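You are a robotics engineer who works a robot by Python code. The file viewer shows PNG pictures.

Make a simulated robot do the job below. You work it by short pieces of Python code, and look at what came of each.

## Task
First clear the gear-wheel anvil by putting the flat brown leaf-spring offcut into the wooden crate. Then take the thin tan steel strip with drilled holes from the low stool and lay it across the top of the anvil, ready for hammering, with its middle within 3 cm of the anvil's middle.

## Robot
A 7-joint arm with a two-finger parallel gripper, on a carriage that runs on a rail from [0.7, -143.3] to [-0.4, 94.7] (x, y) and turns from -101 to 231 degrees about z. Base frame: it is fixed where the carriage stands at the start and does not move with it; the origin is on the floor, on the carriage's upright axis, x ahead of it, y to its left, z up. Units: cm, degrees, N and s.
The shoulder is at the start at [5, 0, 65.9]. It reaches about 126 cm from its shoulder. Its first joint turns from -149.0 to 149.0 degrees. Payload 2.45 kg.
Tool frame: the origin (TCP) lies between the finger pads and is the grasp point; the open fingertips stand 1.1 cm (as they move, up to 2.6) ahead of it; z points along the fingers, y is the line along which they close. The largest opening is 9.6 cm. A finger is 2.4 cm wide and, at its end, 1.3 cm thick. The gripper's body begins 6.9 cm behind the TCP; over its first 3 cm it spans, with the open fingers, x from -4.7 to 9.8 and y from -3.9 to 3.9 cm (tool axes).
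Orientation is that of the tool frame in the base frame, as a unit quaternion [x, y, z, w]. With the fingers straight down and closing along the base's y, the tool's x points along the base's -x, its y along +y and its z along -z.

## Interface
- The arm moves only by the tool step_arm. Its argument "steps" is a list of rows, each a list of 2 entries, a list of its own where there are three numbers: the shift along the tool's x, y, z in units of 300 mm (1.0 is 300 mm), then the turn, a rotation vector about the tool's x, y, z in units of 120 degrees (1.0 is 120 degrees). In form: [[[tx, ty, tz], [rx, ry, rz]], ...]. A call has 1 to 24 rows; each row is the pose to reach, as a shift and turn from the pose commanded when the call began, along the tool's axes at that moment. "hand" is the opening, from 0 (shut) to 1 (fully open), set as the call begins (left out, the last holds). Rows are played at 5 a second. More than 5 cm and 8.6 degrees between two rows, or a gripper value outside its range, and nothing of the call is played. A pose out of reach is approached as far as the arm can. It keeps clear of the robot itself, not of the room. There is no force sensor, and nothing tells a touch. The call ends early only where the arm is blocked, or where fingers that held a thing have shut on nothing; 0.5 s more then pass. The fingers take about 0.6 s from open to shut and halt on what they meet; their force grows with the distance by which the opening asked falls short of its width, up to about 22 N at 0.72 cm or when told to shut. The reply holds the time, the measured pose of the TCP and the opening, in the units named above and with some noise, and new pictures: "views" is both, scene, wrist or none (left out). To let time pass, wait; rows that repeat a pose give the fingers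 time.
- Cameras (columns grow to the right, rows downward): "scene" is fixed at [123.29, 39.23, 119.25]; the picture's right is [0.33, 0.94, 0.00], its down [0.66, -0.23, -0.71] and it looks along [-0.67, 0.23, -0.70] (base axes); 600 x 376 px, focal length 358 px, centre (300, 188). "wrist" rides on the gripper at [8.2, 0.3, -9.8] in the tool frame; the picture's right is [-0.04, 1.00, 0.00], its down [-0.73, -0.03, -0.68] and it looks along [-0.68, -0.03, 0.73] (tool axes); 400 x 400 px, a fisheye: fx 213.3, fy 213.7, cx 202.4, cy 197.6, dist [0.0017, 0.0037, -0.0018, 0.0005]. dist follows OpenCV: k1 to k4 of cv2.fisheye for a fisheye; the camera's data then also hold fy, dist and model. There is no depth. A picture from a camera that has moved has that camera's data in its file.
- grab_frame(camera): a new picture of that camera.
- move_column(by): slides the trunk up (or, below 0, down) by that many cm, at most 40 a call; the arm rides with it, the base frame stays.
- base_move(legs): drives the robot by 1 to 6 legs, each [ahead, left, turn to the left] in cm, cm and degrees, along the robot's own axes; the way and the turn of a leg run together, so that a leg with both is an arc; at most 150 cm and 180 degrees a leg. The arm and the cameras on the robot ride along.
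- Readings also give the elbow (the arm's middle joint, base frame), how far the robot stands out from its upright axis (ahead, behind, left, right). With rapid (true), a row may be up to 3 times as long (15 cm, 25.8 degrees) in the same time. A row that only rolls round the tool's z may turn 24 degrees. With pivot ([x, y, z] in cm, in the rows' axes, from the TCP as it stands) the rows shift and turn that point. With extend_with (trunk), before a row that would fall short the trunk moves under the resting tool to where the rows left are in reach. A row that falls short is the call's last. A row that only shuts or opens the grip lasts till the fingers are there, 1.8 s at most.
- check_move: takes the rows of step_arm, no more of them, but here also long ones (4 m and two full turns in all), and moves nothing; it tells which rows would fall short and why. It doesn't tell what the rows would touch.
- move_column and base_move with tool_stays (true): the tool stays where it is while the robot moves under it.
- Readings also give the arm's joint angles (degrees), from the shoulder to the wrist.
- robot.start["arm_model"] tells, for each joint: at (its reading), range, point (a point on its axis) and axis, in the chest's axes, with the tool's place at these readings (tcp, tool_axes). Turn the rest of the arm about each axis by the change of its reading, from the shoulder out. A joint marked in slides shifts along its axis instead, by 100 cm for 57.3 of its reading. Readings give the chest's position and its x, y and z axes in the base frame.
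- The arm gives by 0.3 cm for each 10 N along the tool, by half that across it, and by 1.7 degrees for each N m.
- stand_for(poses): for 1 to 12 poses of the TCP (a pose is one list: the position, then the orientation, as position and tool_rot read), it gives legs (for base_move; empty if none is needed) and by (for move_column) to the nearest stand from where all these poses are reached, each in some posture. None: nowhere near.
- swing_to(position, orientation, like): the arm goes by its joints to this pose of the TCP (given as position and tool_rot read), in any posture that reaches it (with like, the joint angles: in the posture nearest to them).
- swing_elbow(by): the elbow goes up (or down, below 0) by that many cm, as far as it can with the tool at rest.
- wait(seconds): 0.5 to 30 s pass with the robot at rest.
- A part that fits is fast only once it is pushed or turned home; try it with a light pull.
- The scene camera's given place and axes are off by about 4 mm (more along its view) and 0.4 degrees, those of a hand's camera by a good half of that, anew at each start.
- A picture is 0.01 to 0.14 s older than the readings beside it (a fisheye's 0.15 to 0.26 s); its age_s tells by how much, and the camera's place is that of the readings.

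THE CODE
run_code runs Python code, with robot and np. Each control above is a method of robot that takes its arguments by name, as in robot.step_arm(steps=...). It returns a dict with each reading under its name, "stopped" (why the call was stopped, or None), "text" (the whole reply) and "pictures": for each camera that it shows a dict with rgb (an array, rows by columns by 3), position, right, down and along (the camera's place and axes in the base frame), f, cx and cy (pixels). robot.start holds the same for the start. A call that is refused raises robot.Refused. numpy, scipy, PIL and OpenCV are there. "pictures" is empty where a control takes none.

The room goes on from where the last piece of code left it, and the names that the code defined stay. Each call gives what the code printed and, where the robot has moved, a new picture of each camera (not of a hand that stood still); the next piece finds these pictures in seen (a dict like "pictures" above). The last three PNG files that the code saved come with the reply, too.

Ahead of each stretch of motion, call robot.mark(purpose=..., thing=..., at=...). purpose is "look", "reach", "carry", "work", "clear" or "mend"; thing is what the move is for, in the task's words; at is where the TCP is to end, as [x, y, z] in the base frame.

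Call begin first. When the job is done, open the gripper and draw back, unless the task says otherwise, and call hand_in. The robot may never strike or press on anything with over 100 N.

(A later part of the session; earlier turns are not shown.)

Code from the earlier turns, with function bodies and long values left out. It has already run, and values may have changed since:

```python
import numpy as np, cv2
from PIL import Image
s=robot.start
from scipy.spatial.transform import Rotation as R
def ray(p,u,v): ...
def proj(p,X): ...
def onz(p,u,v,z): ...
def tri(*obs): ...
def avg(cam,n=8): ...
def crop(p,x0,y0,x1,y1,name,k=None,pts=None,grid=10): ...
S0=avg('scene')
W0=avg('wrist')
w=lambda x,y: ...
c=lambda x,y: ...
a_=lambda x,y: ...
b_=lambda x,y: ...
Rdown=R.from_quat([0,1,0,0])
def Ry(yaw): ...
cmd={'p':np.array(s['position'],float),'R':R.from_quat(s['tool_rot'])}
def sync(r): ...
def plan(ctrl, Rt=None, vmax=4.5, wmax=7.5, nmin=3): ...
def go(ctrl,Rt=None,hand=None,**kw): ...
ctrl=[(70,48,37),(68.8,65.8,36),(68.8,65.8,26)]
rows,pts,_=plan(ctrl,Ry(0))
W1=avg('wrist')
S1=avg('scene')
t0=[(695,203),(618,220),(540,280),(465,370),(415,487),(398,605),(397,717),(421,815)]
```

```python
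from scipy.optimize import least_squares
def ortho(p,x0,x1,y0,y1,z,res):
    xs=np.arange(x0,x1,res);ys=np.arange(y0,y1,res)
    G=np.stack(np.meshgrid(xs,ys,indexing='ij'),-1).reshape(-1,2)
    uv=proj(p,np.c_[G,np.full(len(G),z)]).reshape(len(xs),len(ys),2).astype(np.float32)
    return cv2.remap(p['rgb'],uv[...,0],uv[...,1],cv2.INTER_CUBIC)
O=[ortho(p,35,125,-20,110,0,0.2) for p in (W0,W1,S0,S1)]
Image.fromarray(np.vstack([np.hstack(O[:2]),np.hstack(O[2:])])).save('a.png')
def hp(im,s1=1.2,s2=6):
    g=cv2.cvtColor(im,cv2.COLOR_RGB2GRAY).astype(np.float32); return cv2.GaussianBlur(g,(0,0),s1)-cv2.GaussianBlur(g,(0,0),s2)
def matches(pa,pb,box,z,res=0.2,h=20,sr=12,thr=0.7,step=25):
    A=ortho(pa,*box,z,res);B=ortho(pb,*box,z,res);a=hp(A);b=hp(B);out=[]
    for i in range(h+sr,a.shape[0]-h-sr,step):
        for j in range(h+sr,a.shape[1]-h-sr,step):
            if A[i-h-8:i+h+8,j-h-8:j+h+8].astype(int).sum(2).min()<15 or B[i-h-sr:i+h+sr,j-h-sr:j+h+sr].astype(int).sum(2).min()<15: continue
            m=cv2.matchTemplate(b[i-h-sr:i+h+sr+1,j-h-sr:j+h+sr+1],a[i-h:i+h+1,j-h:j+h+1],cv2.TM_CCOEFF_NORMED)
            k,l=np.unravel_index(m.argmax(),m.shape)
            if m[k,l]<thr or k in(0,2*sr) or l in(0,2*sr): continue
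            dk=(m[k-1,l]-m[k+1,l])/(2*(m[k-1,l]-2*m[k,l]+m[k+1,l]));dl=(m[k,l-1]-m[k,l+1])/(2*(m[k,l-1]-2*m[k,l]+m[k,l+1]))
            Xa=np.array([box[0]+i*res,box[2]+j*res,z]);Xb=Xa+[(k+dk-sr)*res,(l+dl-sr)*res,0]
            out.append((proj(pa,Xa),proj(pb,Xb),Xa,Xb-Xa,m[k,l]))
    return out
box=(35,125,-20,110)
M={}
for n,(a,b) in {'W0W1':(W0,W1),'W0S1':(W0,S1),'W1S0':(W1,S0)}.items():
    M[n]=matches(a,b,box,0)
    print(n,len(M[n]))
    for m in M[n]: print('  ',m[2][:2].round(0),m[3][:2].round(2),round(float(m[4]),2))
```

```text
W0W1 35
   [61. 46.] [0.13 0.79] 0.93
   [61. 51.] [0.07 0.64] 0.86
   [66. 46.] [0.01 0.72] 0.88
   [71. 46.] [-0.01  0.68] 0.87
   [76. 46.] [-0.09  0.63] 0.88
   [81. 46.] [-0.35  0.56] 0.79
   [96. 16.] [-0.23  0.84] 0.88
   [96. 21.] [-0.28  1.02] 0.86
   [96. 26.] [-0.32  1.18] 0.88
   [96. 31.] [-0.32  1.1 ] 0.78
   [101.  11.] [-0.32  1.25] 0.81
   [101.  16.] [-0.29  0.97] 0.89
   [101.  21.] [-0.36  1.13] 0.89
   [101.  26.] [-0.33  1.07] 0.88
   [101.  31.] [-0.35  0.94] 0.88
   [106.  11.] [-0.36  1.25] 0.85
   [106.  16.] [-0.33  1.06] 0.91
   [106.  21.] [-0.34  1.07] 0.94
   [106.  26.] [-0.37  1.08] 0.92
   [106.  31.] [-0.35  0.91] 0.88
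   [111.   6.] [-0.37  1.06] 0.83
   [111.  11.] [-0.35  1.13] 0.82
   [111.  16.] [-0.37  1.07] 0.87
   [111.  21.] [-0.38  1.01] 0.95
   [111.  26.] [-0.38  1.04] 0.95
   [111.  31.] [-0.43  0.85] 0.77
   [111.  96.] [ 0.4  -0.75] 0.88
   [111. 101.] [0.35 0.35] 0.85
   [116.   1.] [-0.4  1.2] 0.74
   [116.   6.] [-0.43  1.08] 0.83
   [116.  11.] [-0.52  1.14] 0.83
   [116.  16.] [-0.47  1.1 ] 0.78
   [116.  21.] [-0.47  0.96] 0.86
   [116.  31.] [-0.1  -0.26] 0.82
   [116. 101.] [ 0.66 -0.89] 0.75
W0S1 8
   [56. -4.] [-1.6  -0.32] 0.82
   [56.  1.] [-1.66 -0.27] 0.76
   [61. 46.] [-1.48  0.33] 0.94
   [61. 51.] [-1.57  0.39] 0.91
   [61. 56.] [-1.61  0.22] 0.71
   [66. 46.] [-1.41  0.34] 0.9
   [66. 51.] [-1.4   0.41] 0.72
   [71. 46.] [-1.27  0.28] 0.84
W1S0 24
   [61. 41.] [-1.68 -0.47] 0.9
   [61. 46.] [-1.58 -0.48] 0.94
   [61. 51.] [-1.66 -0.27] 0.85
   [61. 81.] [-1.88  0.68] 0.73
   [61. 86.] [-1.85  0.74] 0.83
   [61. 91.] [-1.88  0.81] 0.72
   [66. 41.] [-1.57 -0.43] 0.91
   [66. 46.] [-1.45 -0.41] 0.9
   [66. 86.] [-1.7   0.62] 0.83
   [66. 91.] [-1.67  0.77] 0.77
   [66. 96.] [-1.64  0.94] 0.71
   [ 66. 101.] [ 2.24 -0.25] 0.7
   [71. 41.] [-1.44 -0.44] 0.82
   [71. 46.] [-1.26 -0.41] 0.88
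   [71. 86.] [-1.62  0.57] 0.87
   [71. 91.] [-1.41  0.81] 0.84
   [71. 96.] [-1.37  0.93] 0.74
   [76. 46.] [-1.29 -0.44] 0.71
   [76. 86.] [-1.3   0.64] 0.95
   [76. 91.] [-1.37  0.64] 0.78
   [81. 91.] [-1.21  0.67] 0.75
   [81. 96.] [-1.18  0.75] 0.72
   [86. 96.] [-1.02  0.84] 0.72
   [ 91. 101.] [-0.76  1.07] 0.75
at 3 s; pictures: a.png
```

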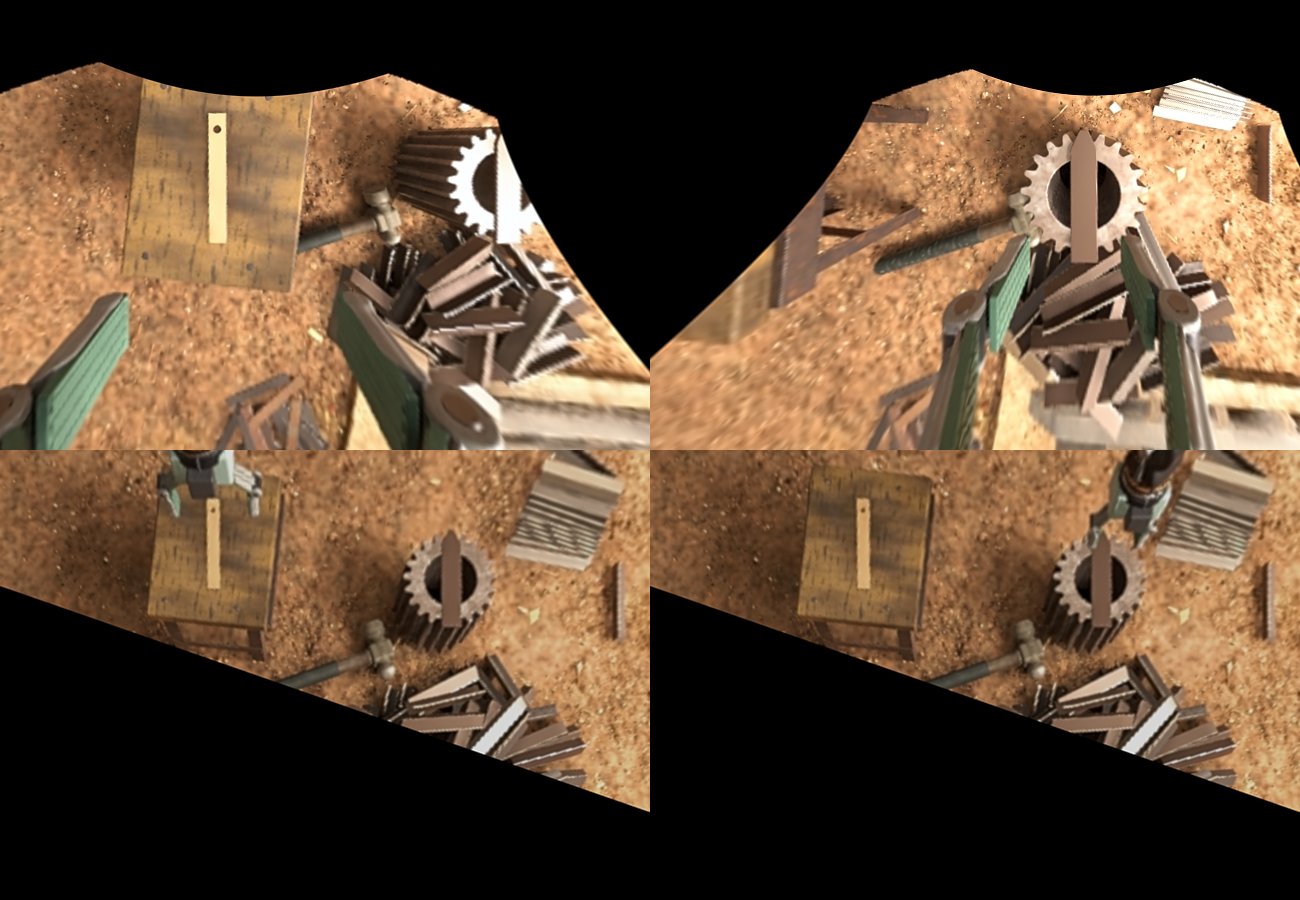

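```python
def corr(p,q,df=0):
    A=np.array([p['right'],p['down'],p['along']]).T
    U,_,Vt=np.linalg.svd(A);A=U@Vt
    B=A@R.from_rotvec(q[3:6],degrees=True).as_matrix()
    o=dict(p);o['position']=np.array(p['position'])+A@q[:3];o['right'],o['down'],o['along']=B.T
    o['f']=p['f']*(1+df)
    if 'fy' in p:o['fy']=p['fy']*(1+df)
    return o
d_=lambda x,y:(130+(x+.5)/7-.5,30+(y+.5)/7-.5)
# teeth, index 0 hidden under the offcut's point, positive toward -y
T1={1:(366,123),2:(224,206),3:(120,331),4:(62,469),5:(56,603),6:(100,722),9:(384,979),11:(741,964),14:(957,808),15:(1020,696),16:(1049,571),17:(1029,431),18:(959,300),19:(852,190),20:(703,118)}
for k,q in T1.items():
    X=onz(W1,*d_(*q),13.3); print(k,X.round(2),round(np.degrees(np.arctan2(X[1]-66.4,X[0]-69)),1),round(np.hypot(X[1]-66.4,X[0]-69),2))
for q in t0:
    X=onz(W0,*b_(*q),13.0); print(X.round(2),round(np.degrees(np.arctan2(X[1]-66.4,X[0]-69)),1),round(np.hypot(X[1]-66.4,X[0]-69),2))
MS=matches(W0,S1,(52,82,12,38),21.7,res=0.1,h=22,sr=14,thr=0.7,step=20)
for m in MS: print('  ',m[2][:2].round(0),m[3][:2].round(2),round(float(m[4]),2))
```

```text
1 [61.23 64.16 13.3 ] -163.9 8.08
2 [62.28 62.05 13.3 ] -147.1 8.01
3 [64.  60.3 13.3] -129.3 7.89
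4 [66.08 59.07 13.3 ] -111.7 7.89
5 [68.33 58.57 13.3 ] -94.9 7.86
6 [70.54 58.93 13.3 ] -78.3 7.63
9 [76.11 63.25 13.3 ] -23.9 7.78
11 [76.   69.81 13.3 ] 26.0 7.79
14 [72.72 73.48 13.3 ] 62.3 8.0
15 [70.53 74.33 13.3 ] 79.1 8.07
16 [68.25 74.53 13.3 ] 95.3 8.17
17 [65.91 73.93 13.3 ] 112.3 8.13
18 [63.9  72.64 13.3 ] 129.3 8.06
19 [62.31 70.96 13.3 ] 145.7 8.1
20 [61.3  68.82 13.3 ] 162.5 8.07
[61.25 63.68 13.  ] -160.7 8.22
[62.18 61.61 13.  ] -145.0 8.33
[63.85 59.86 13.  ] -128.2 8.33
[66.   58.42 13.  ] -110.6 8.53
[68.48 57.83 13.  ] -93.5 8.59
[70.85 58.15 13.  ] -77.3 8.45
[73.12 58.94 13.  ] -61.1 8.52
[75.09 60.41 13.  ] -44.5 8.54
   [62. 18.] [-0.48 -0.51] 0.77
   [62. 20.] [-0.57 -0.5 ] 0.93
   [62. 22.] [-0.56 -0.36] 0.9
   [62. 24.] [-0.84 -0.17] 0.9
   [62. 26.] [-0.86 -0.08] 0.86
   [62. 28.] [-0.83  0.02] 0.9
   [62. 30.] [-0.66  0.21] 0.9
   [62. 32.] [-0.63  0.33] 0.92
   [62. 34.] [-0.59  0.6 ] 0.78
   [64. 16.] [ 0.01 -0.61] 0.7
   [64. 18.] [-0.25 -0.58] 0.79
   [64. 20.] [-0.4  -0.47] 0.89
   [64. 22.] [-0.42 -0.33] 0.9
   [64. 24.] [-0.73 -0.17] 0.93
   [64. 26.] [-0.73 -0.08] 0.87
   [64. 28.] [-0.74  0.02] 0.92
   [64. 30.] [-0.45  0.17] 0.92
   [64. 32.] [-0.48  0.35] 0.88
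   [66. 18.] [-0.27 -0.62] 0.82
   [66. 20.] [-0.27 -0.45] 0.91
   [66. 22.] [-0.26 -0.37] 0.9
   [66. 24.] [-0.3  -0.18] 0.97
   [66. 26.] [ 0.59 -0.09] 0.9
   [66. 28.] [-0.2   0.03] 0.96
   [66. 30.] [-0.28  0.16] 0.91
   [66. 32.] [-0.31  0.37] 0.92
   [68. 16.] [-0.1  -0.74] 0.73
   [68. 18.] [-0.18 -0.65] 0.78
   [68. 20.] [-0.17 -0.44] 0.91
   [68. 22.] [-0.17 -0.38] 0.89
   [68. 24.] [-0.16 -0.17] 0.96
   [68. 26.] [-0.09 -0.09] 0.92
   [68. 28.] [-0.12  0.02] 0.96
   [68. 30.] [-0.13  0.21] 0.91
   [68. 32.] [-0.11  0.33] 0.92
   [70. 20.] [-0.02 -0.44] 0.88
   [70. 22.] [-0.02 -0.35] 0.83
   [70. 24.] [-0.06 -0.16] 0.96
   [70. 26.] [-0.07 -0.06] 0.91
   [70. 28.] [-0.03  0.03] 0.96
   [70. 30.] [-0.01  0.26] 0.93
   [70. 32.] [0.01 0.33] 0.94
   [72. 20.] [ 0.19 -0.46] 0.86
   [72. 22.] [ 0.2  -0.28] 0.88
   [72. 24.] [-0.01 -0.15] 0.93
   [72. 26.] [-0.02 -0.05] 0.89
   [72. 28.] [0.05 0.05] 0.93
   [72. 30.] [0.17 0.22] 0.92
   [72. 32.] [0.12 0.37] 0.84
   [72. 34.] [0.25 0.7 ] 0.7
   [74. 20.] [ 0.35 -0.5 ] 0.87
   [74. 22.] [ 0.27 -0.24] 0.88
   [74. 24.] [ 0.07 -0.15] 0.88
   [74. 26.] [ 0.04 -0.04] 0.84
   [74. 28.] [0.08 0.12] 0.89
   [74. 30.] [0.31 0.23] 0.91
   [74. 32.] [0.32 0.38] 0.8
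   [76. 22.] [ 0.37 -0.23] 0.72
   [76. 24.] [ 0.05 -0.09] 0.75
   [76. 26.] [ 0.05 -0.02] 0.75
   [76. 30.] [0.46 0.22] 0.88
   [76. 32.] [0.43 0.42] 0.83
at 3 s; pictures: none, as the robot has not moved
```

```python
if 11 in T1: T1[12]=T1.pop(11)
T0={i+1:q for i,q in enumerate(t0)}
TS={4:(188,433),5:(192,524),6:(240,614),7:(314,695),8:(410,751),9:(519,778),13:(868,596),14:(893,503),15:(887,410)}
floorM=[]
for n,(a,b) in {'W0W1':('W0','W1'),'W0S1':('W0','S'),'W1S0':('W1','S')}.items():
    for m in M[n]:
        if m[4]>0.76 and m[2][1]<95 and not(m[2][0]>110 and m[2][1]>29): floorM.append((a,b,m[0],m[1]))
stoolM=[('W0','S',m[0],m[1]) for m in MS if m[4]>0.8 and abs(m[2][1]-26)>3]
cams={'W0':W0,'W1':W1,'S':S0}
stripC=[(c(394,340),(177.3,31.5)),(c(358,297),(167.1,17.4)),(c(419,285),(185.9,16.1)),(c(416,708),(178.6,130.5)),(c(481,692),(193.1,130.3))]
def unpack(x):
    C={'S':corr(S0,x[6:12],x[12])}
    for i,k in enumerate(['W0','W1']): C[k]=corr(cams[k],x[:6]+x[22+6*i:28+6*i],x[13])
    return C
def res(x,sf=0.003,sfl=0.05):
    C=unpack(x); gx,gy,gz,gr,ph,zs,zt,zf=x[14:22]; r=[]
    for a,b,ua,ub in floorM: r+=list((proj(C[b],onz(C[a],*ua,zf))-ub)/0.3)
    for a,b,ua,ub in stoolM: r+=list((proj(C[b],onz(C[a],*ua,zs))-ub)/0.3)
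    for us,uw in stripC: r+=list((proj(C['S'],onz(C['W0'],*uw,zt))-us)/0.3)
    for k,T,f in (('W1',T1,d_),('W0',T0,b_),('S',TS,a_)):
        for i,q in T.items():
            an=np.radians(180+ph+i*360/21); r+=list((proj(C[k],[gx+gr*np.cos(an),gy+gr*np.sin(an),gz])-f(*q))/0.5)
    r+=list(x[:6]/[.2,.2,.3,.25,.25,.25])+list(x[6:12]/[.4,.4,.7,.4,.4,.4])+[x[12]/sf,x[13]/sf,zf/sfl]
    r+=list(x[22:]/np.tile([.03]*3+[.05]*3,2))
    return np.array(r)
x0=np.zeros(34);x0[14:22]=[69,66.4,13.3,8,0,20,20.3,0]
for sf,sfl in [(1e-4,.02),(.005,.02),(.005,1),(1e-4,1)]:
    o=least_squares(res,x0,loss='soft_l1',f_scale=2,args=(sf,sfl)); sd=np.sqrt(np.diag(np.linalg.inv(o.jac.T@o.jac)))
    print(sf,sfl,'cost',o.cost.round(1),len(o.fun)); print(o.x[:6].round(2),o.x[6:12].round(2),o.x[12:14].round(4),o.x[14:22].round(2),sd[14:22].round(2),o.x[22:].round(2))
    if (sf,sfl)==(.005,.02): X1=o.x
```

```text
0.0001 0.02 cost 59.3 257
[-0.09  0.26 -0.74 -0.09 -0.22 -0.02] [ 0.37 -0.35 -0.24 -0.65 -0.05  0.17] [-0.  0.] [68.94 66.37 13.12  8.28  0.23 20.4  20.7  -0.  ] [0.3  0.2  0.06 0.02 0.15 0.08 0.1  0.02] [ 0.   -0.01  0.01 -0.   -0.    0.01 -0.01  0.02 -0.02  0.   -0.   -0.01]
0.005 0.02 cost 59.1 257
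[-0.1   0.29 -0.76 -0.1  -0.22 -0.02] [ 0.37 -0.37 -0.1  -0.67 -0.05  0.17] [-0.0015  0.001 ] [68.97 66.36 13.12  8.28  0.23 20.41 20.71 -0.  ] [0.32 0.2  0.06 0.03 0.15 0.09 0.1  0.02] [ 0.   -0.01  0.01 -0.    0.    0.   -0.01  0.02 -0.02 -0.   -0.01 -0.  ]
0.005 1 cost 54.8 257
[-0.1   0.01 -0.06 -0.12 -0.22 -0.04] [ 0.44 -0.06  0.13 -0.88 -0.04  0.14] [-0.0006  0.0024] [69.3  66.36 12.35  8.3   0.25 19.68 19.98 -0.82] [0.25 0.21 0.25 0.03 0.15 0.24 0.25 0.26] [-0.   -0.01  0.01 -0.   -0.01 -0.01  0.    0.01 -0.01 -0.   -0.    0.  ]
0.0001 1 cost 55.6 257
[-0.09  0.   -0.08 -0.11 -0.22 -0.02] [ 0.4  -0.01  0.02 -0.79 -0.02  0.15] [-0.  0.] [69.21 66.38 12.44  8.29  0.24 19.75 20.06 -0.72] [0.24 0.2  0.24 0.02 0.15 0.23 0.24 0.25] [-0.   -0.01  0.01 -0.01 -0.02  0.    0.    0.01 -0.01  0.    0.01 -0.  ]
at 3 s; pictures: none, as the robot has not moved
```

```python
def tp(P,Rr,t): return np.array(P)+Rr.apply(t)
P0=[70.83,27.93,36.58];P1=[68.78,65.86,25.87]
print(W0['position'],W1['position'])
pts=[proj(W0,tp(P0,Rdown,[sx*1.2,sy*4.81,1.1])) for sx in(-1,1) for sy in(-1,1)];print(np.round(pts,1))
crop(W0,85,155,155,255,'a.png',k=11,pts=pts);crop(W0,255,150,325,250,'b.png',k=11,pts=pts)
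pts=[proj(W1,tp(P1,Rdown,[sx*1.2,sy*2.99,2.2])) for sx in(-1,1) for sy in(-1,1)];print(np.round(pts,1))
crop(W1,120,140,290,240,'c.png',k=8,pts=pts)
```

```text
[62.52 28.24 46.26] [60.37 66.21 35.74]
[[135.1 195.2]
 [272.8 191.2]
 [126.4 167.1]
 [279.1 162.2]]
a.png k 11 origin 85 155
b.png k 11 origin 255 150
[[162.3 183.1]
 [244.  180.7]
 [156.9 155.3]
 [246.8 152.3]]
c.png k 8 origin 120 140
at 3 s; pictures: a.png, b.png, c.png
```

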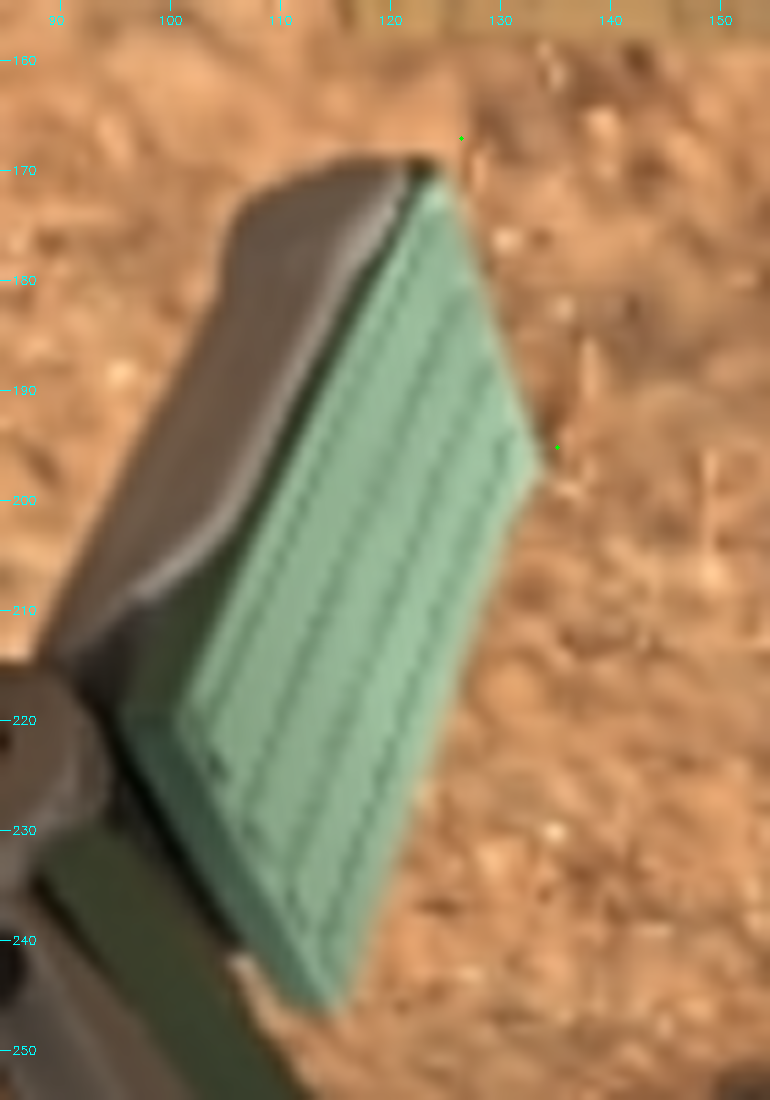

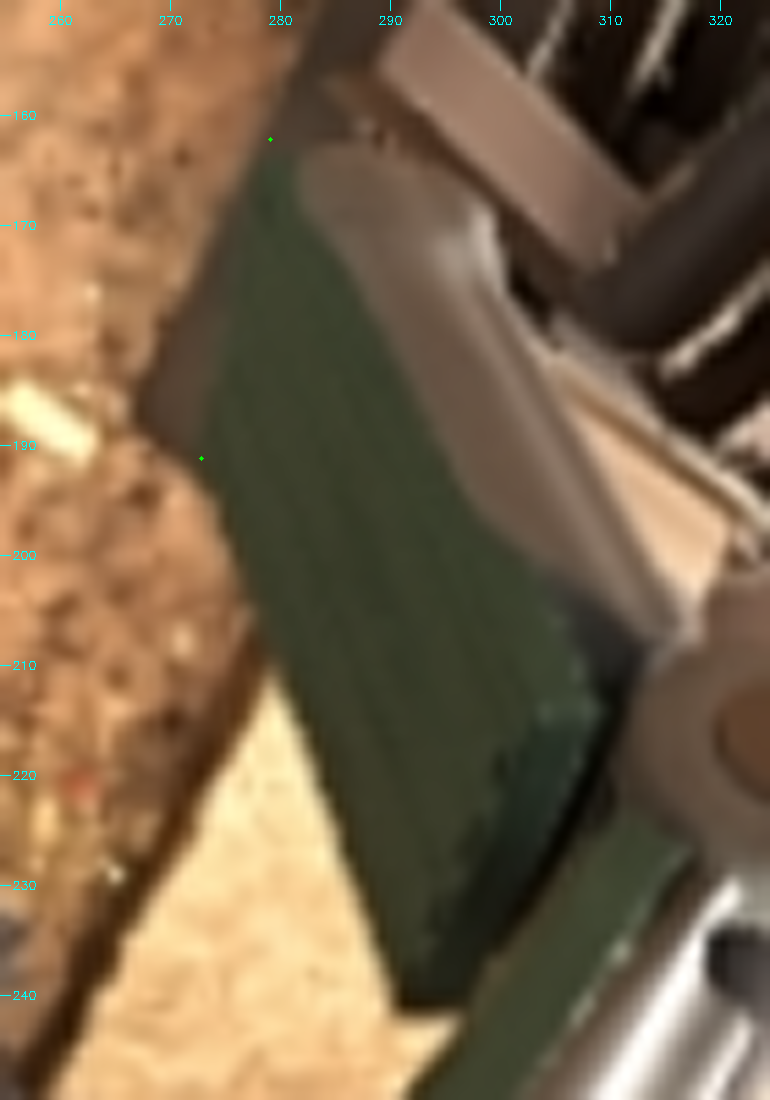

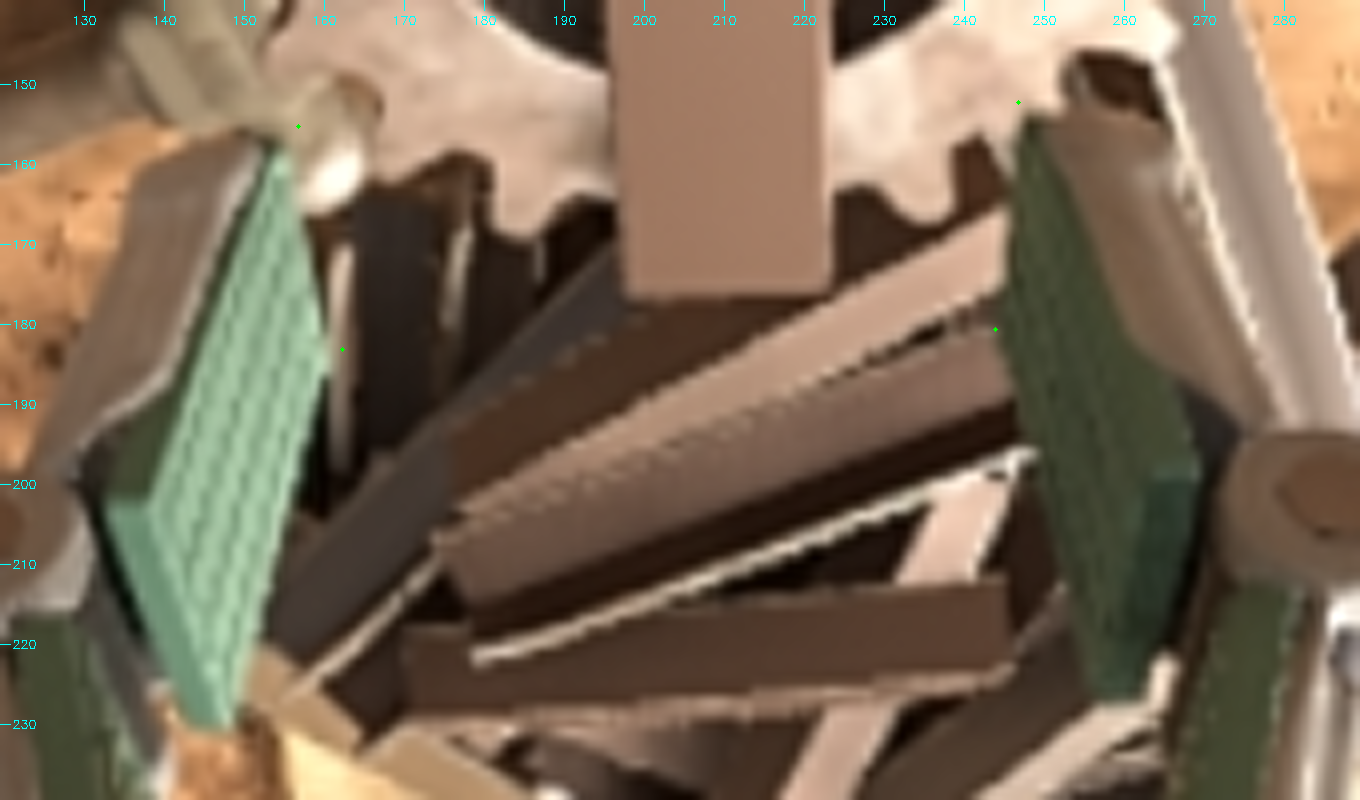

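```python
def res2(x):
    r=res(x,0.003,1.0); r[-12:]=x[22:]/np.tile([.1]*3+[.1]*3,2); return r
o=least_squares(res2,x0,loss='soft_l1',f_scale=2); X1=o.x
print(o.x[:6].round(2),o.x[6:12].round(2),o.x[12:14].round(4),o.x[14:22].round(2),o.x[22:].round(2))
C=unpack(X1); gz=X1[16]
print('bore',[onz(C['W1'],*d_(*q),gz).round(2) for q in [(261,585),(844,575)]])
print(tri((C['W1'],*d_(478,1029)),(C['W0'],*b_(530,947))),tri((C['W1'],*d_(657,1024)),(C['W0'],*b_(627,955))))
eL=np.array([d_(*q) for q in [(431,250),(433,340),(440,500),(449,650),(463,830),(478,1029)]])
eR=np.array([d_(*q) for q in [(648,240),(655,340),(658,500),(660,650),(659,830),(657,1024)]])
for q in [(718,320),(697,400),(660,535),(622,665),(587,775),(555,870)]:
    best=min((tri((C['W0'],*b_(*q)),(C['W1'],np.interp(v,eL[:,1],eL[:,0]),v)) for v in np.arange(60,177,.25)),key=lambda t:t[1][0]); print(best)
for a,b in zip(eL,eR): print(onz(C['W1'],*a,13.1).round(2),onz(C['W1'],*b,13.1).round(2))
print(onz(C['W1'],*d_(537,82),13.1))
print('crate floor',[onz(C['S'],*w(*q),X1[21]).round(1) for q in [(1230,352),(1385,472),(1510,425)]])
for z in [18,19,20,21]:
    print(z,[onz(C['S'],*w(*q),z).round(1) for q in [(1252,263),(1418,379),(1553,328),(1372,225)]])
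```

```text
[-0.08  0.01 -0.09 -0.13 -0.14 -0.01] [ 0.33  0.02  0.12 -0.8   0.02  0.1 ] [-0.0008  0.0017] [69.27 66.42 12.43  8.3   0.26 19.7  20.   -0.73] [-0.02 -0.05  0.04 -0.03 -0.01  0.    0.    0.05 -0.05  0.01 -0.02 -0.  ]
bore [array([68.73, 61.63, 12.43]), array([68.85, 71.21, 12.43])]
(array([77.77, 64.75, 12.97]), [0.04, 0.04]) (array([77.7 , 68.18, 12.93]), [0.04, 0.04])
(array([63.49, 64.79, 12.98]), [0.0, 0.0])
(array([65.23, 64.74, 12.98]), [0.0, 0.0])
(array([68.19, 64.69, 12.96]), [0.01, 0.01])
(array([71.11, 64.69, 12.95]), [0.01, 0.01])
(array([73.66, 64.71, 12.93]), [0.01, 0.01])
(array([75.94, 64.73, 12.93]), [0.0, 0.0])
[63.26 64.81 13.1 ] [63.21 67.93 13.1 ]
[64.66 64.75 13.1 ] [64.77 68.02 13.1 ]
[67.25 64.7  13.1 ] [67.36 68.06 13.1 ]
[69.84 64.69 13.1 ] [69.94 68.11 13.1 ]
[73.25 64.72 13.1 ] [73.36 68.13 13.1 ]
[77.62 64.75 13.1 ] [77.62 68.17 13.1 ]
[60.77784204 66.4211726  13.1       ]
crate floor [array([-22.3, 158.3,  -0.7]), array([ 17.9, 164.2,  -0.7]), array([ 14.4, 193.6,  -0.7])]
18 [array([-23. , 158.8,  18. ]), array([ 17. , 164.1,  18. ]), array([ 12.4, 195.1,  18. ]), array([-27.7, 188.3,  18. ])]
19 [array([-21.6, 157.6,  19. ]), array([ 18. , 162.8,  19. ]), array([ 13.5, 193.5,  19. ]), array([-26.2, 186.8,  19. ])]
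20 [array([-20.1, 156.4,  20. ]), array([ 19.1, 161.6,  20. ]), array([ 14.6, 192. ,  20. ]), array([-24.7, 185.4,  20. ])]
21 [array([-18.7, 155.2,  21. ]), array([ 20.1, 160.4,  21. ]), array([ 15.7, 190.4,  21. ]), array([-23.2, 183.9,  21. ])]
at 3 s; pictures: none, as the robot has not moved
```

```python
robot.mark(purpose='reach',thing='flat brown leaf-spring offcut',at=[69.5,66.4,14.55])
r=go([(69.5,66.4,23),(69.5,66.4,19),(69.5,66.4,14.55)],Ry(0.2),hand=0.52,vmax=3)
W2=avg('wrist',4)
crop(W2,120,80,290,250,'a.png',k=6)
```

```text
6 rows; cmd [69.5  66.4  14.55]
time_s: 4.5
position: [69.46, 66.33, 14.56]
tool_rot: [0.0, 1.0, 0.0, 0.0]
width: 5.0
joint angles: [-45.9, 72.2, 15.2, 14.2, 0.0, -72.2, 45.9]
elbow: [62.96, 59.78, 39.21]
joints allow a turn about the tool's z of: [120.0, -210.0]
trunk travel left (down, up): [-16.4, 54.6]
robot x, y, heading: [-0.27, 0.25, 0.1]
stands out: [74.7, 26.7, 115.7, 164.4]
chest position: [-0.04, 0.02, 65.85]
chest axes: [[1.0, 0.0, 0.0], [0.0, 1.0, 0.0], [0.0, 0.0, 1.0]]
a.png k 6 origin 120 80
at 4 s; pictures: scene, wrist, a.png
```

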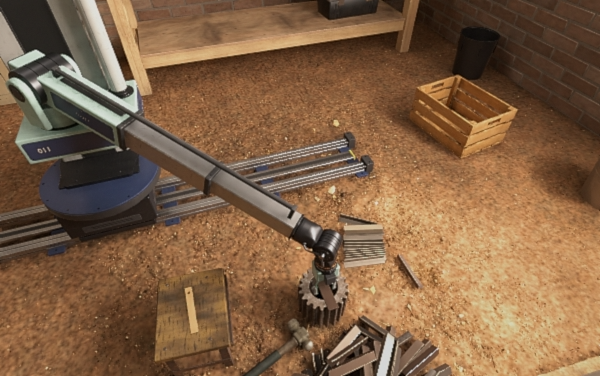

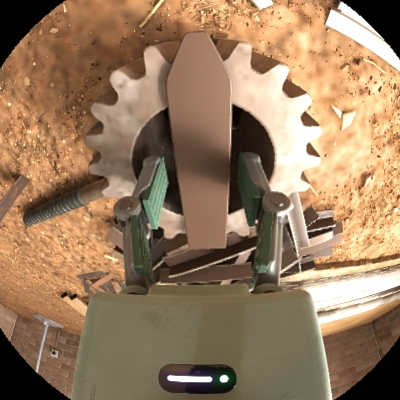

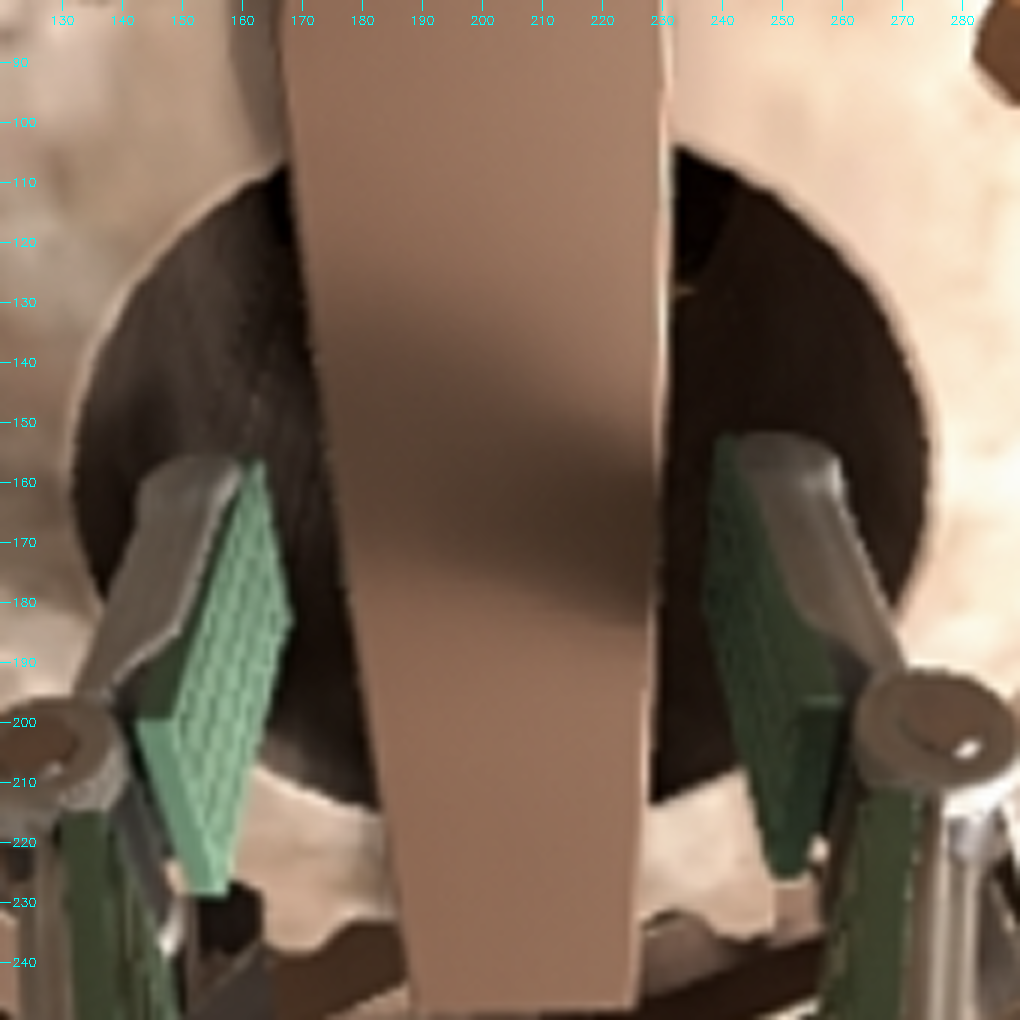

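```python
C2=corr(W2,X1[:6],X1[13]); e_=lambda x,y:(120+(x+.5)/6-.5,80+(y+.5)/6-.5)
print(W2['position'],[onz(C2,*e_(*q),12.96).round(2) for q in [(335,500),(660,500),(412,1013),(637,1009)]],[onz(C2,*e_(*q),12.43).round(2) for q in [(75,490),(930,470)]])
Z=[[0,0,0],[0,0,0]]
r=robot.step_arm(steps=[Z],hand=0); print(r['text'])
W3=avg('wrist',6); crop(W3,120,80,290,250,'a.png',k=6)
for yaw in (7,52,97):
    print(yaw,robot.stand_for(poses=[[-5,176,z]+Ry(yaw).as_quat().tolist() for z in (32,4)])['text'])
```

```text
[61.11 66.71 24.31] [array([68.56, 64.57, 12.96]), array([68.7 , 68.04, 12.96]), array([78.26, 64.54, 12.96]), array([78.3 , 68.14, 12.96])] [array([68.56, 61.46, 12.43]), array([68.67, 71.21, 12.43])]
time_s: 5.2
position: [69.44, 66.34, 14.58]
tool_rot: [0.0, 1.0, -0.001, 0.0]
width: 3.36
joint angles: [-45.9, 72.2, 15.2, 14.2, 0.0, -72.3, 45.9]
elbow: [62.96, 59.78, 39.21]
joints allow a turn about the tool's z of: [120.0, -210.0]
trunk travel left (down, up): [-16.4, 54.6]
robot x, y, heading: [-0.27, 0.25, 0.1]
stands out: [74.7, 26.7, 115.7, 164.4]
chest position: [-0.04, 0.02, 65.85]
chest axes: [[1.0, 0.0, 0.0], [0.0, 1.0, 0.0], [0.0, 0.0, 1.0]]
a.png k 6 origin 120 80
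7 legs: [[-0.44, 94.43, 0.0]]
by: -10.0
52 legs: [[-0.44, 94.43, 0.0]]
by: -10.0
97 legs: [[-0.44, 94.43, 0.0]]
by: -10.0
at 5 s; pictures: scene, wrist, a.png
```

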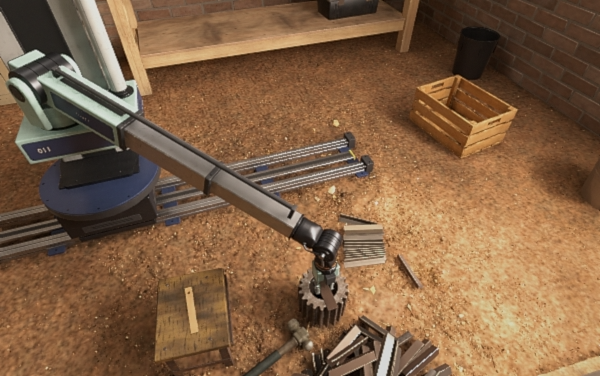

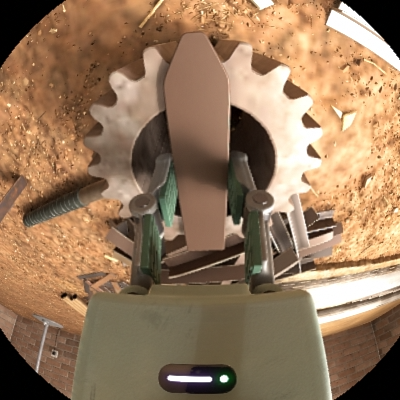

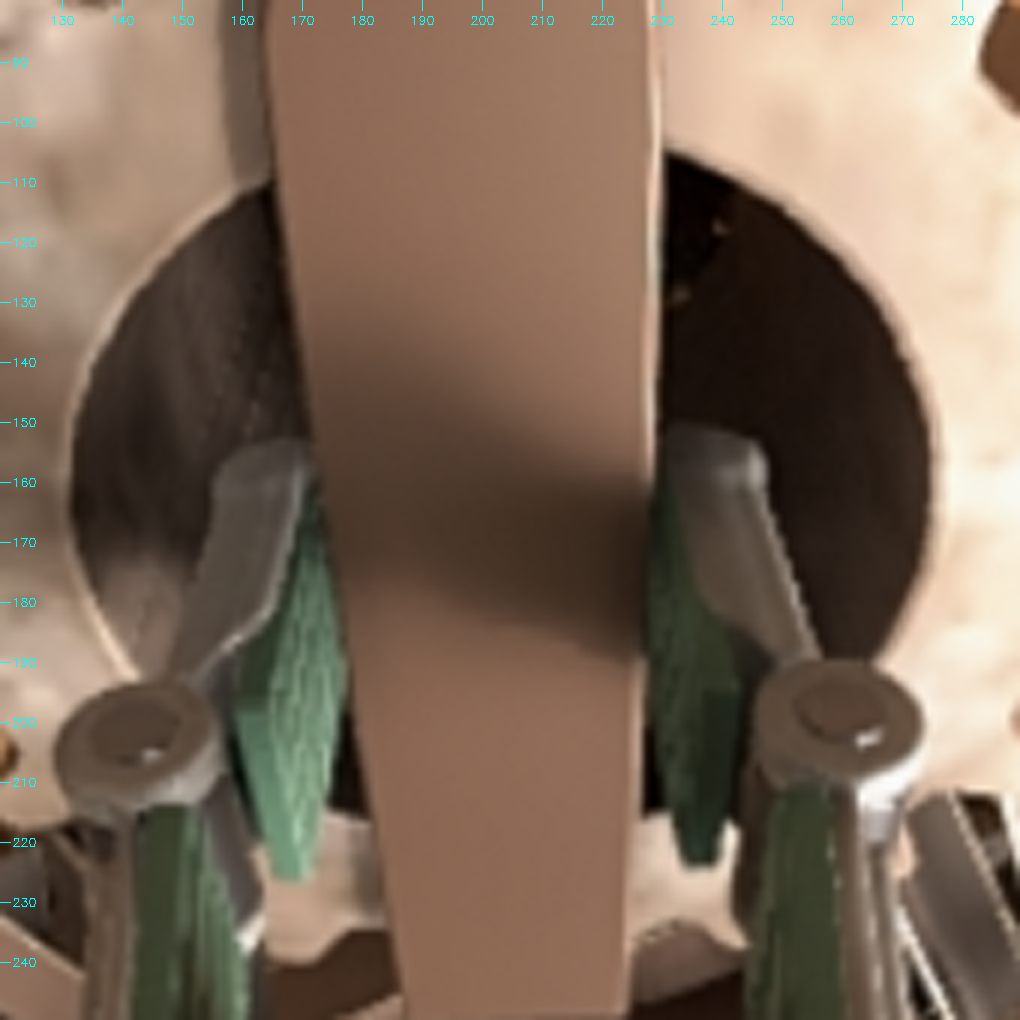

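```python
robot.mark(purpose='carry',thing='flat brown leaf-spring offcut',at=[-5,176,4])
r=go([(69.5,66.4,25),(68,66.8,32),(58,69,33)],vmax=4)
W4=avg('wrist',6);S4=avg('scene',6); crop(W4,0,0,400,400,'a.png',k=3,grid=20)
print(onz(C['S'],585,197,-.7),onz(C['S'],599,209,-.7))
```

```text
9 rows; cmd [58. 69. 33.]
time_s: 7.5
position: [58.01, 69.06, 32.86]
tool_rot: [0.0, 1.0, -0.001, 0.0]
width: 3.36
joint angles: [-52.5, 82.6, 12.4, 11.5, -0.1, -82.7, 52.5]
elbow: [52.08, 61.08, 55.69]
joints allow a turn about the tool's z of: [120.0, -220.0]
trunk travel left (down, up): [-16.4, 54.6]
robot x, y, heading: [-0.27, 0.25, 0.1]
stands out: [63.2, 26.7, 115.8, 164.4]
chest position: [-0.03, 0.03, 65.85]
chest axes: [[1.0, 0.0, -0.0001], [0.0, 1.0, -0.0001], [0.0001, 0.0001, 1.0]]
a.png k 3 origin 0 0
[ 60.35989913 199.96386386  -0.7       ] [ 67.965153   199.55967908  -0.7       ]
at 7 s; pictures: scene, wrist, a.png
```

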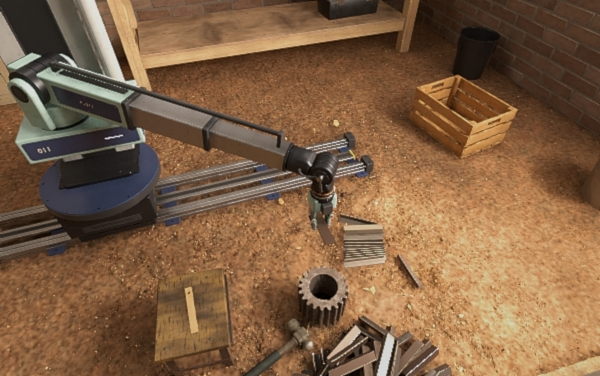

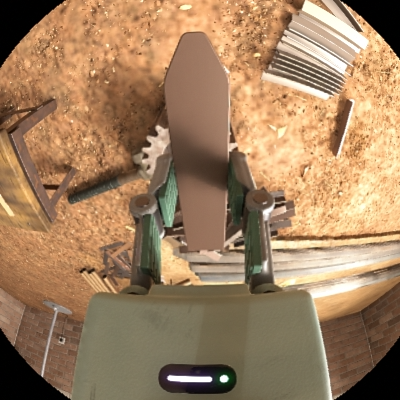

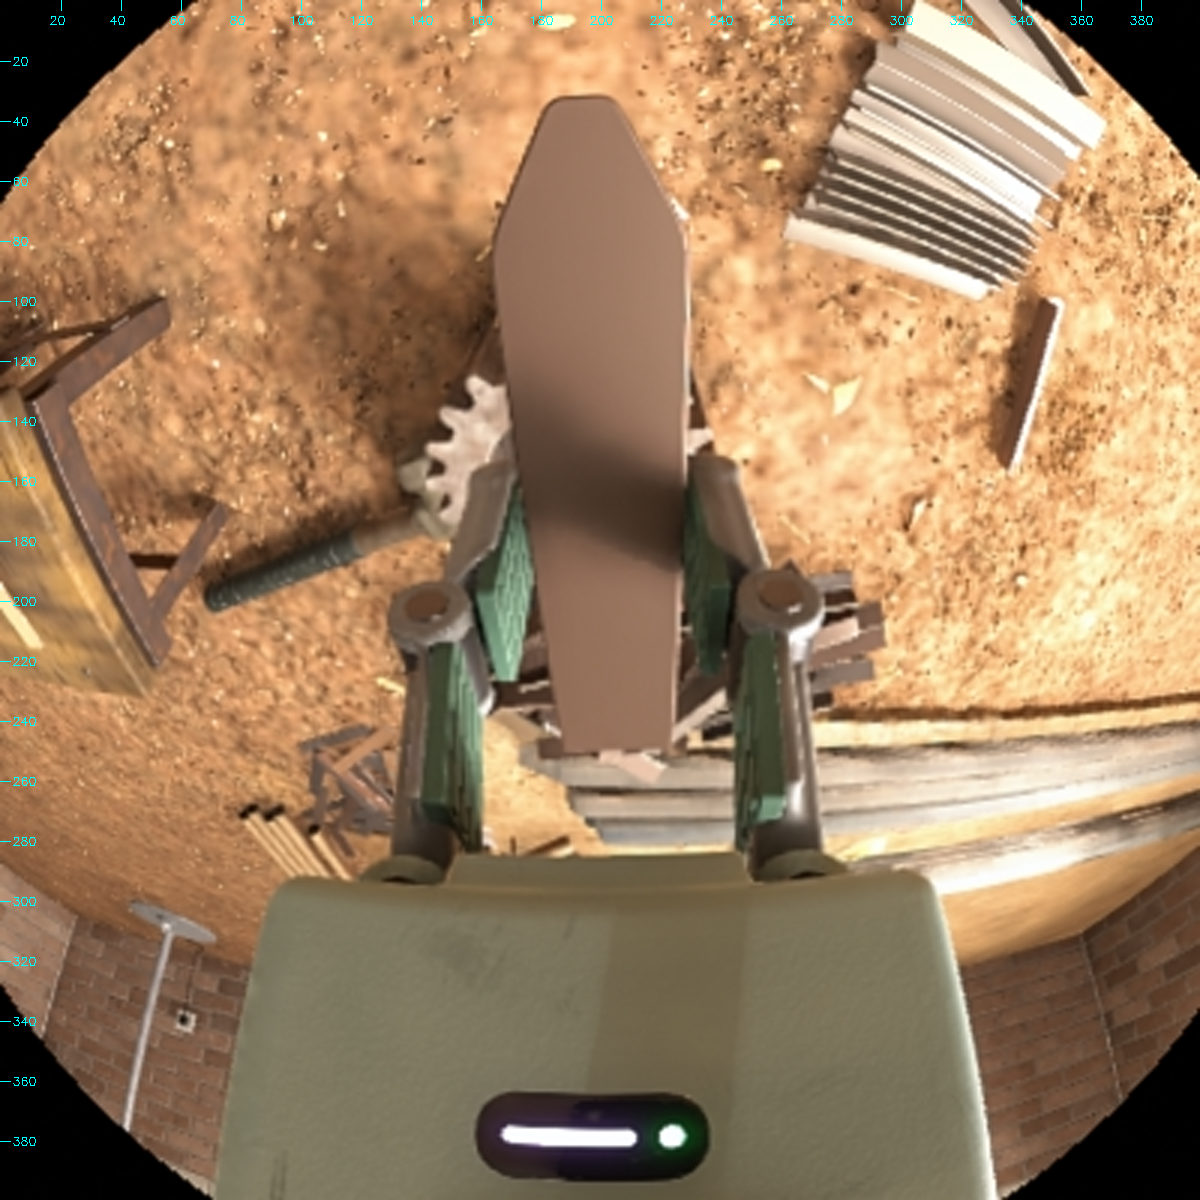

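```python
r=robot.base_move(legs=[[32.0,82.0,43]]); print(r['text']); sync(r)
W5=avg('wrist',6);S5=avg('scene',6); crop(W5,0,0,400,400,'a.png',k=3,grid=20); crop(S5,380,0,560,170,'b.png')
```

```text
time_s: 12.2
position: [-5.19, 176.43, 32.8]
tool_rot: [-0.368, 0.93, 0.0, 0.0]
width: 3.36
joint angles: [-52.4, 82.6, 12.4, 11.5, 0.0, -82.7, 52.4]
elbow: [-4.26, 166.55, 55.71]
trunk travel left (down, up): [-16.4, 54.6]
robot x, y, heading: [-0.69, 86.14, 42.9]
stands out: [63.3, 179.5, 74.2, 192.0]
chest position: [-0.31, 86.48, 65.76]
chest axes: [[0.7297, 0.6838, -0.0001], [-0.6838, 0.7297, -0.0001], [0.0, 0.0001, 1.0]]
cut short: leg 1
a.png k 3 origin 0 0
b.png k 6 origin 380 0
at 12 s; pictures: scene, wrist, a.png, b.png
```

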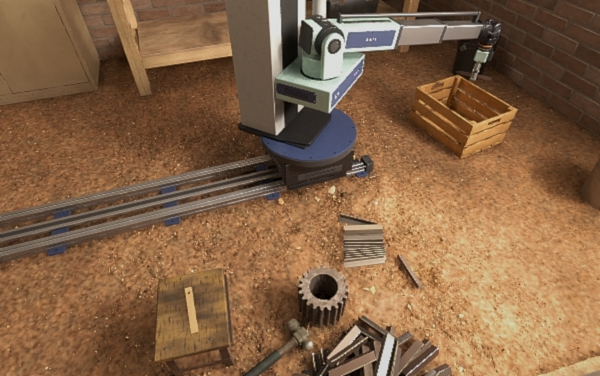

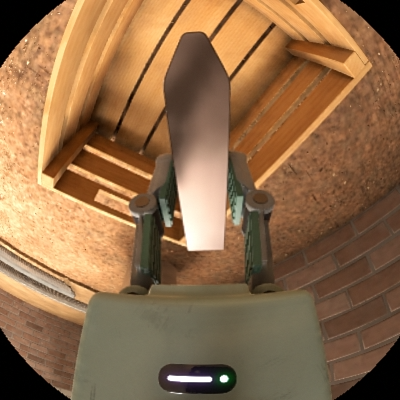

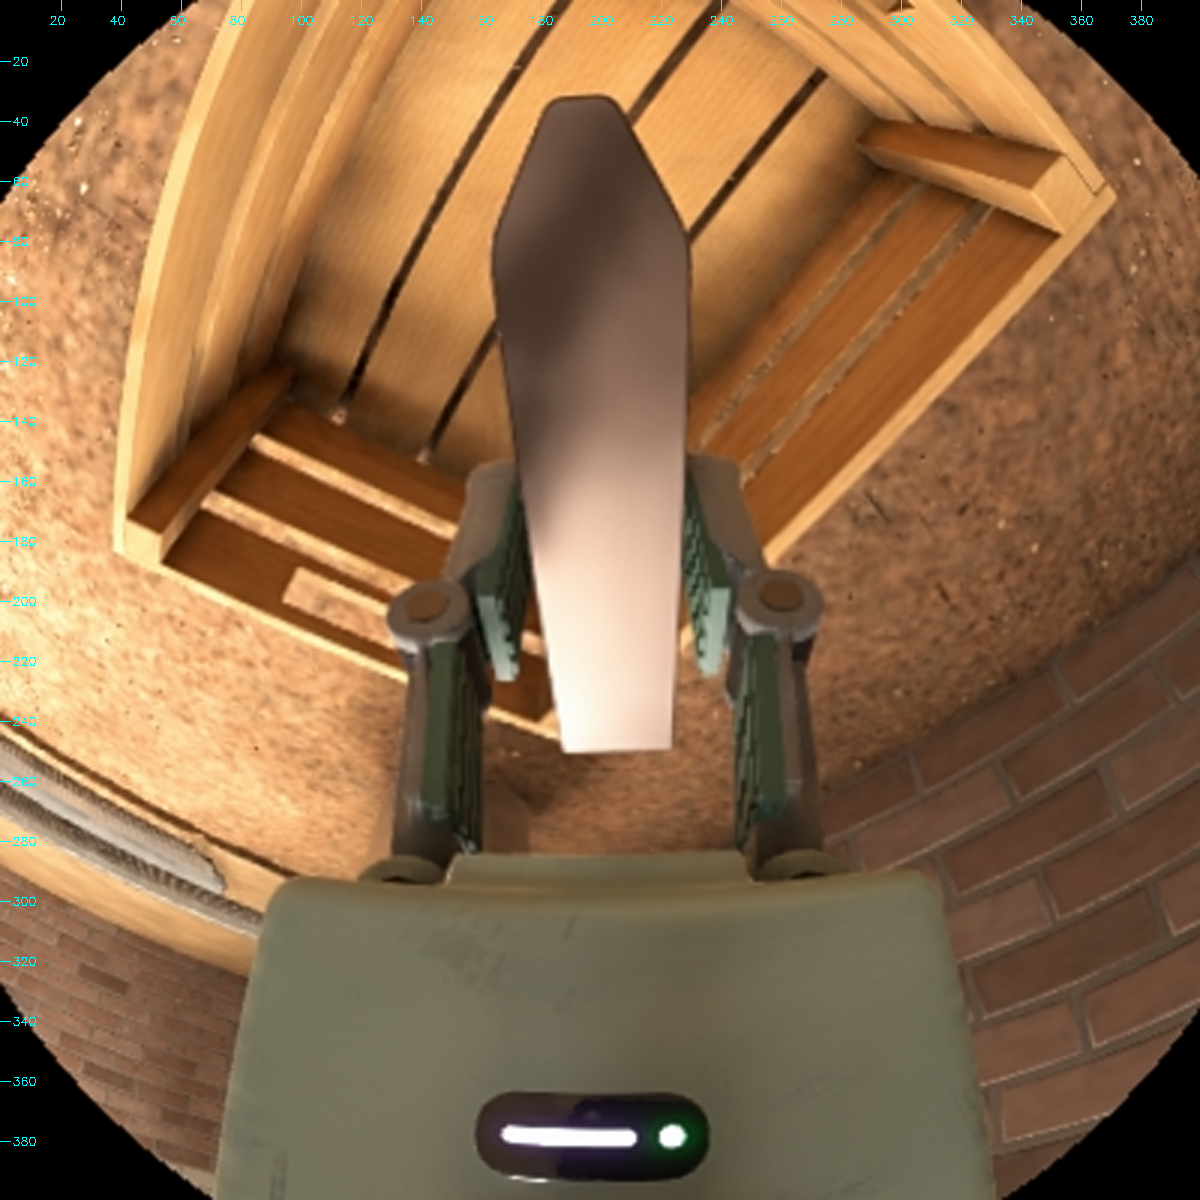

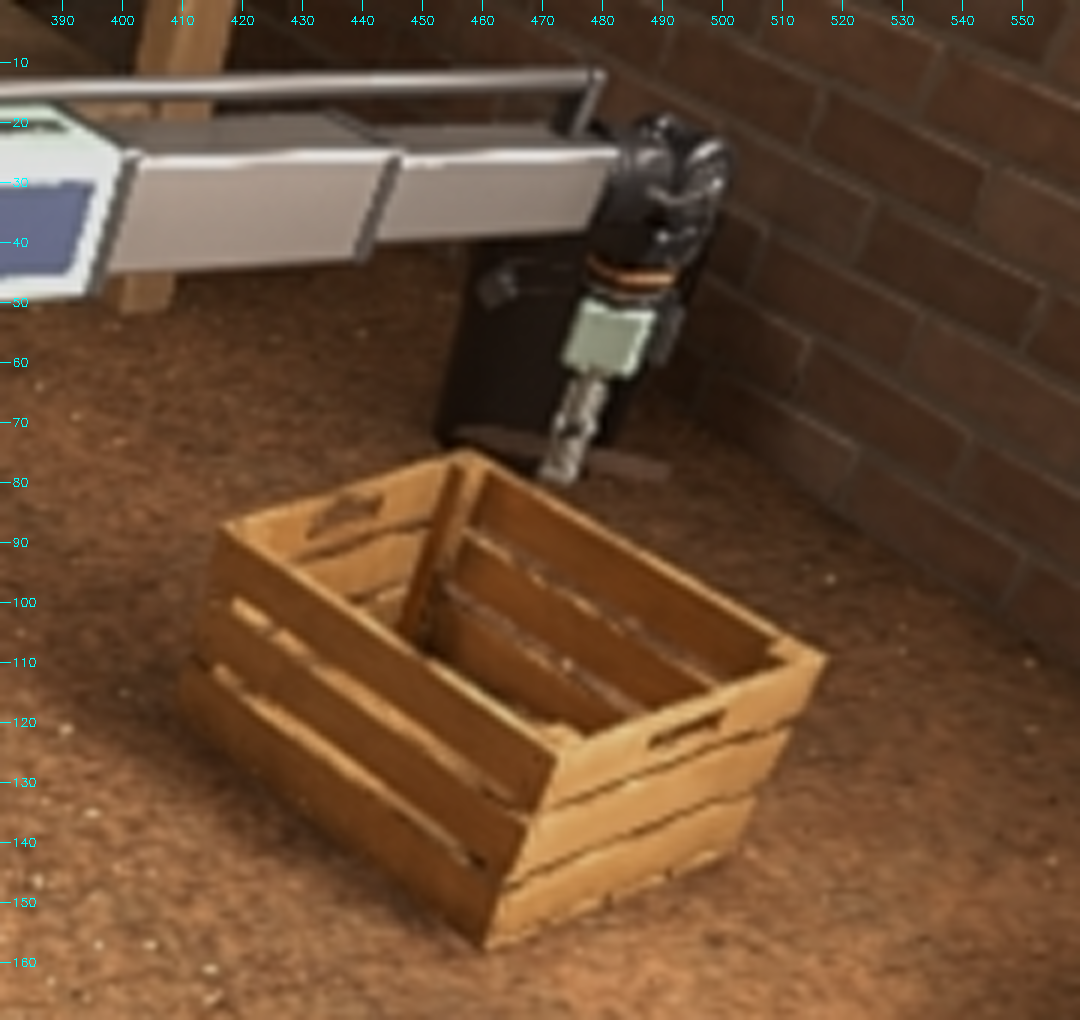

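```python
C5=corr(W5,X1[:6],X1[13]); f_=lambda x,y:(380+(x+.5)/6-.5,(y+.5)/6-.5)
print(tri((C5,*w(114,551)),(C['S'],*f_(557,759))),tri((C5,*w(1116,198)),(C['S'],*f_(466,447))))
for zr in (18,19,20):
    print(zr,[onz(C5,*w(*q),zr).round(1) for q in [(114,551),(1116,198),(228,0),(780,560),(560,745),(925,0)]])
    for top,bot in [((162,535),(293,372)),((1030,192),(857,146))]:
        T=onz(C5,*w(*top),zr); zs=np.arange(-3,8,.05); e=[np.linalg.norm(proj(C5,[T[0],T[1],z])-w(*bot)) for z in zs]; print('  post',T.round(1),zs[np.argmin(e)].round(2),round(min(e),2))
crop(W5,30,105,160,205,'a.png');crop(W5,260,5,380,95,'b.png')
```

```text
(array([ 19.57, 161.41,  20.37]), [0.23, 0.23]) (array([-24.84, 185.72,  20.23]), [0.16, 0.16])
18 [array([ 23.2, 160.5,  18. ]), array([-26.1, 187.3,  18. ]), array([ -7.5, 155.8,  18. ]), array([ -1.7, 191.1,  18. ]), array([ 18.9, 192.7,  18. ]), array([-23.4, 175.6,  18. ])]
  post [ 19.2 163.5  18. ] -3.0 1.74
  post [-22.1 184.4  18. ] -3.0 1.38
19 [array([ 21.7, 161. ,  19. ]), array([-25.5, 186.7,  19. ]), array([ -7.7, 156.4,  19. ]), array([ -2.1, 190.3,  19. ]), array([ 17.7, 191.8,  19. ]), array([-23. , 175.4,  19. ])]
  post [ 18.  163.8  19. ] -1.55 1.48
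  post [-21.7 183.8  19. ] -1.75 0.93
20 [array([ 20.3, 161.4,  20. ]), array([-24.9, 186. ,  20. ]), array([ -7.8, 157.1,  20. ]), array([ -2.5, 189.4,  20. ]), array([ 16.4, 191. ,  20. ]), array([-22.5, 175.2,  20. ])]
  post [ 16.8 164.1  20. ] 0.35 1.48
  post [-21.3 183.3  20. ] 0.15 0.93
a.png k 8 origin 30 105
b.png k 9 origin 260 5
at 12 s; pictures: a.png, b.png
```

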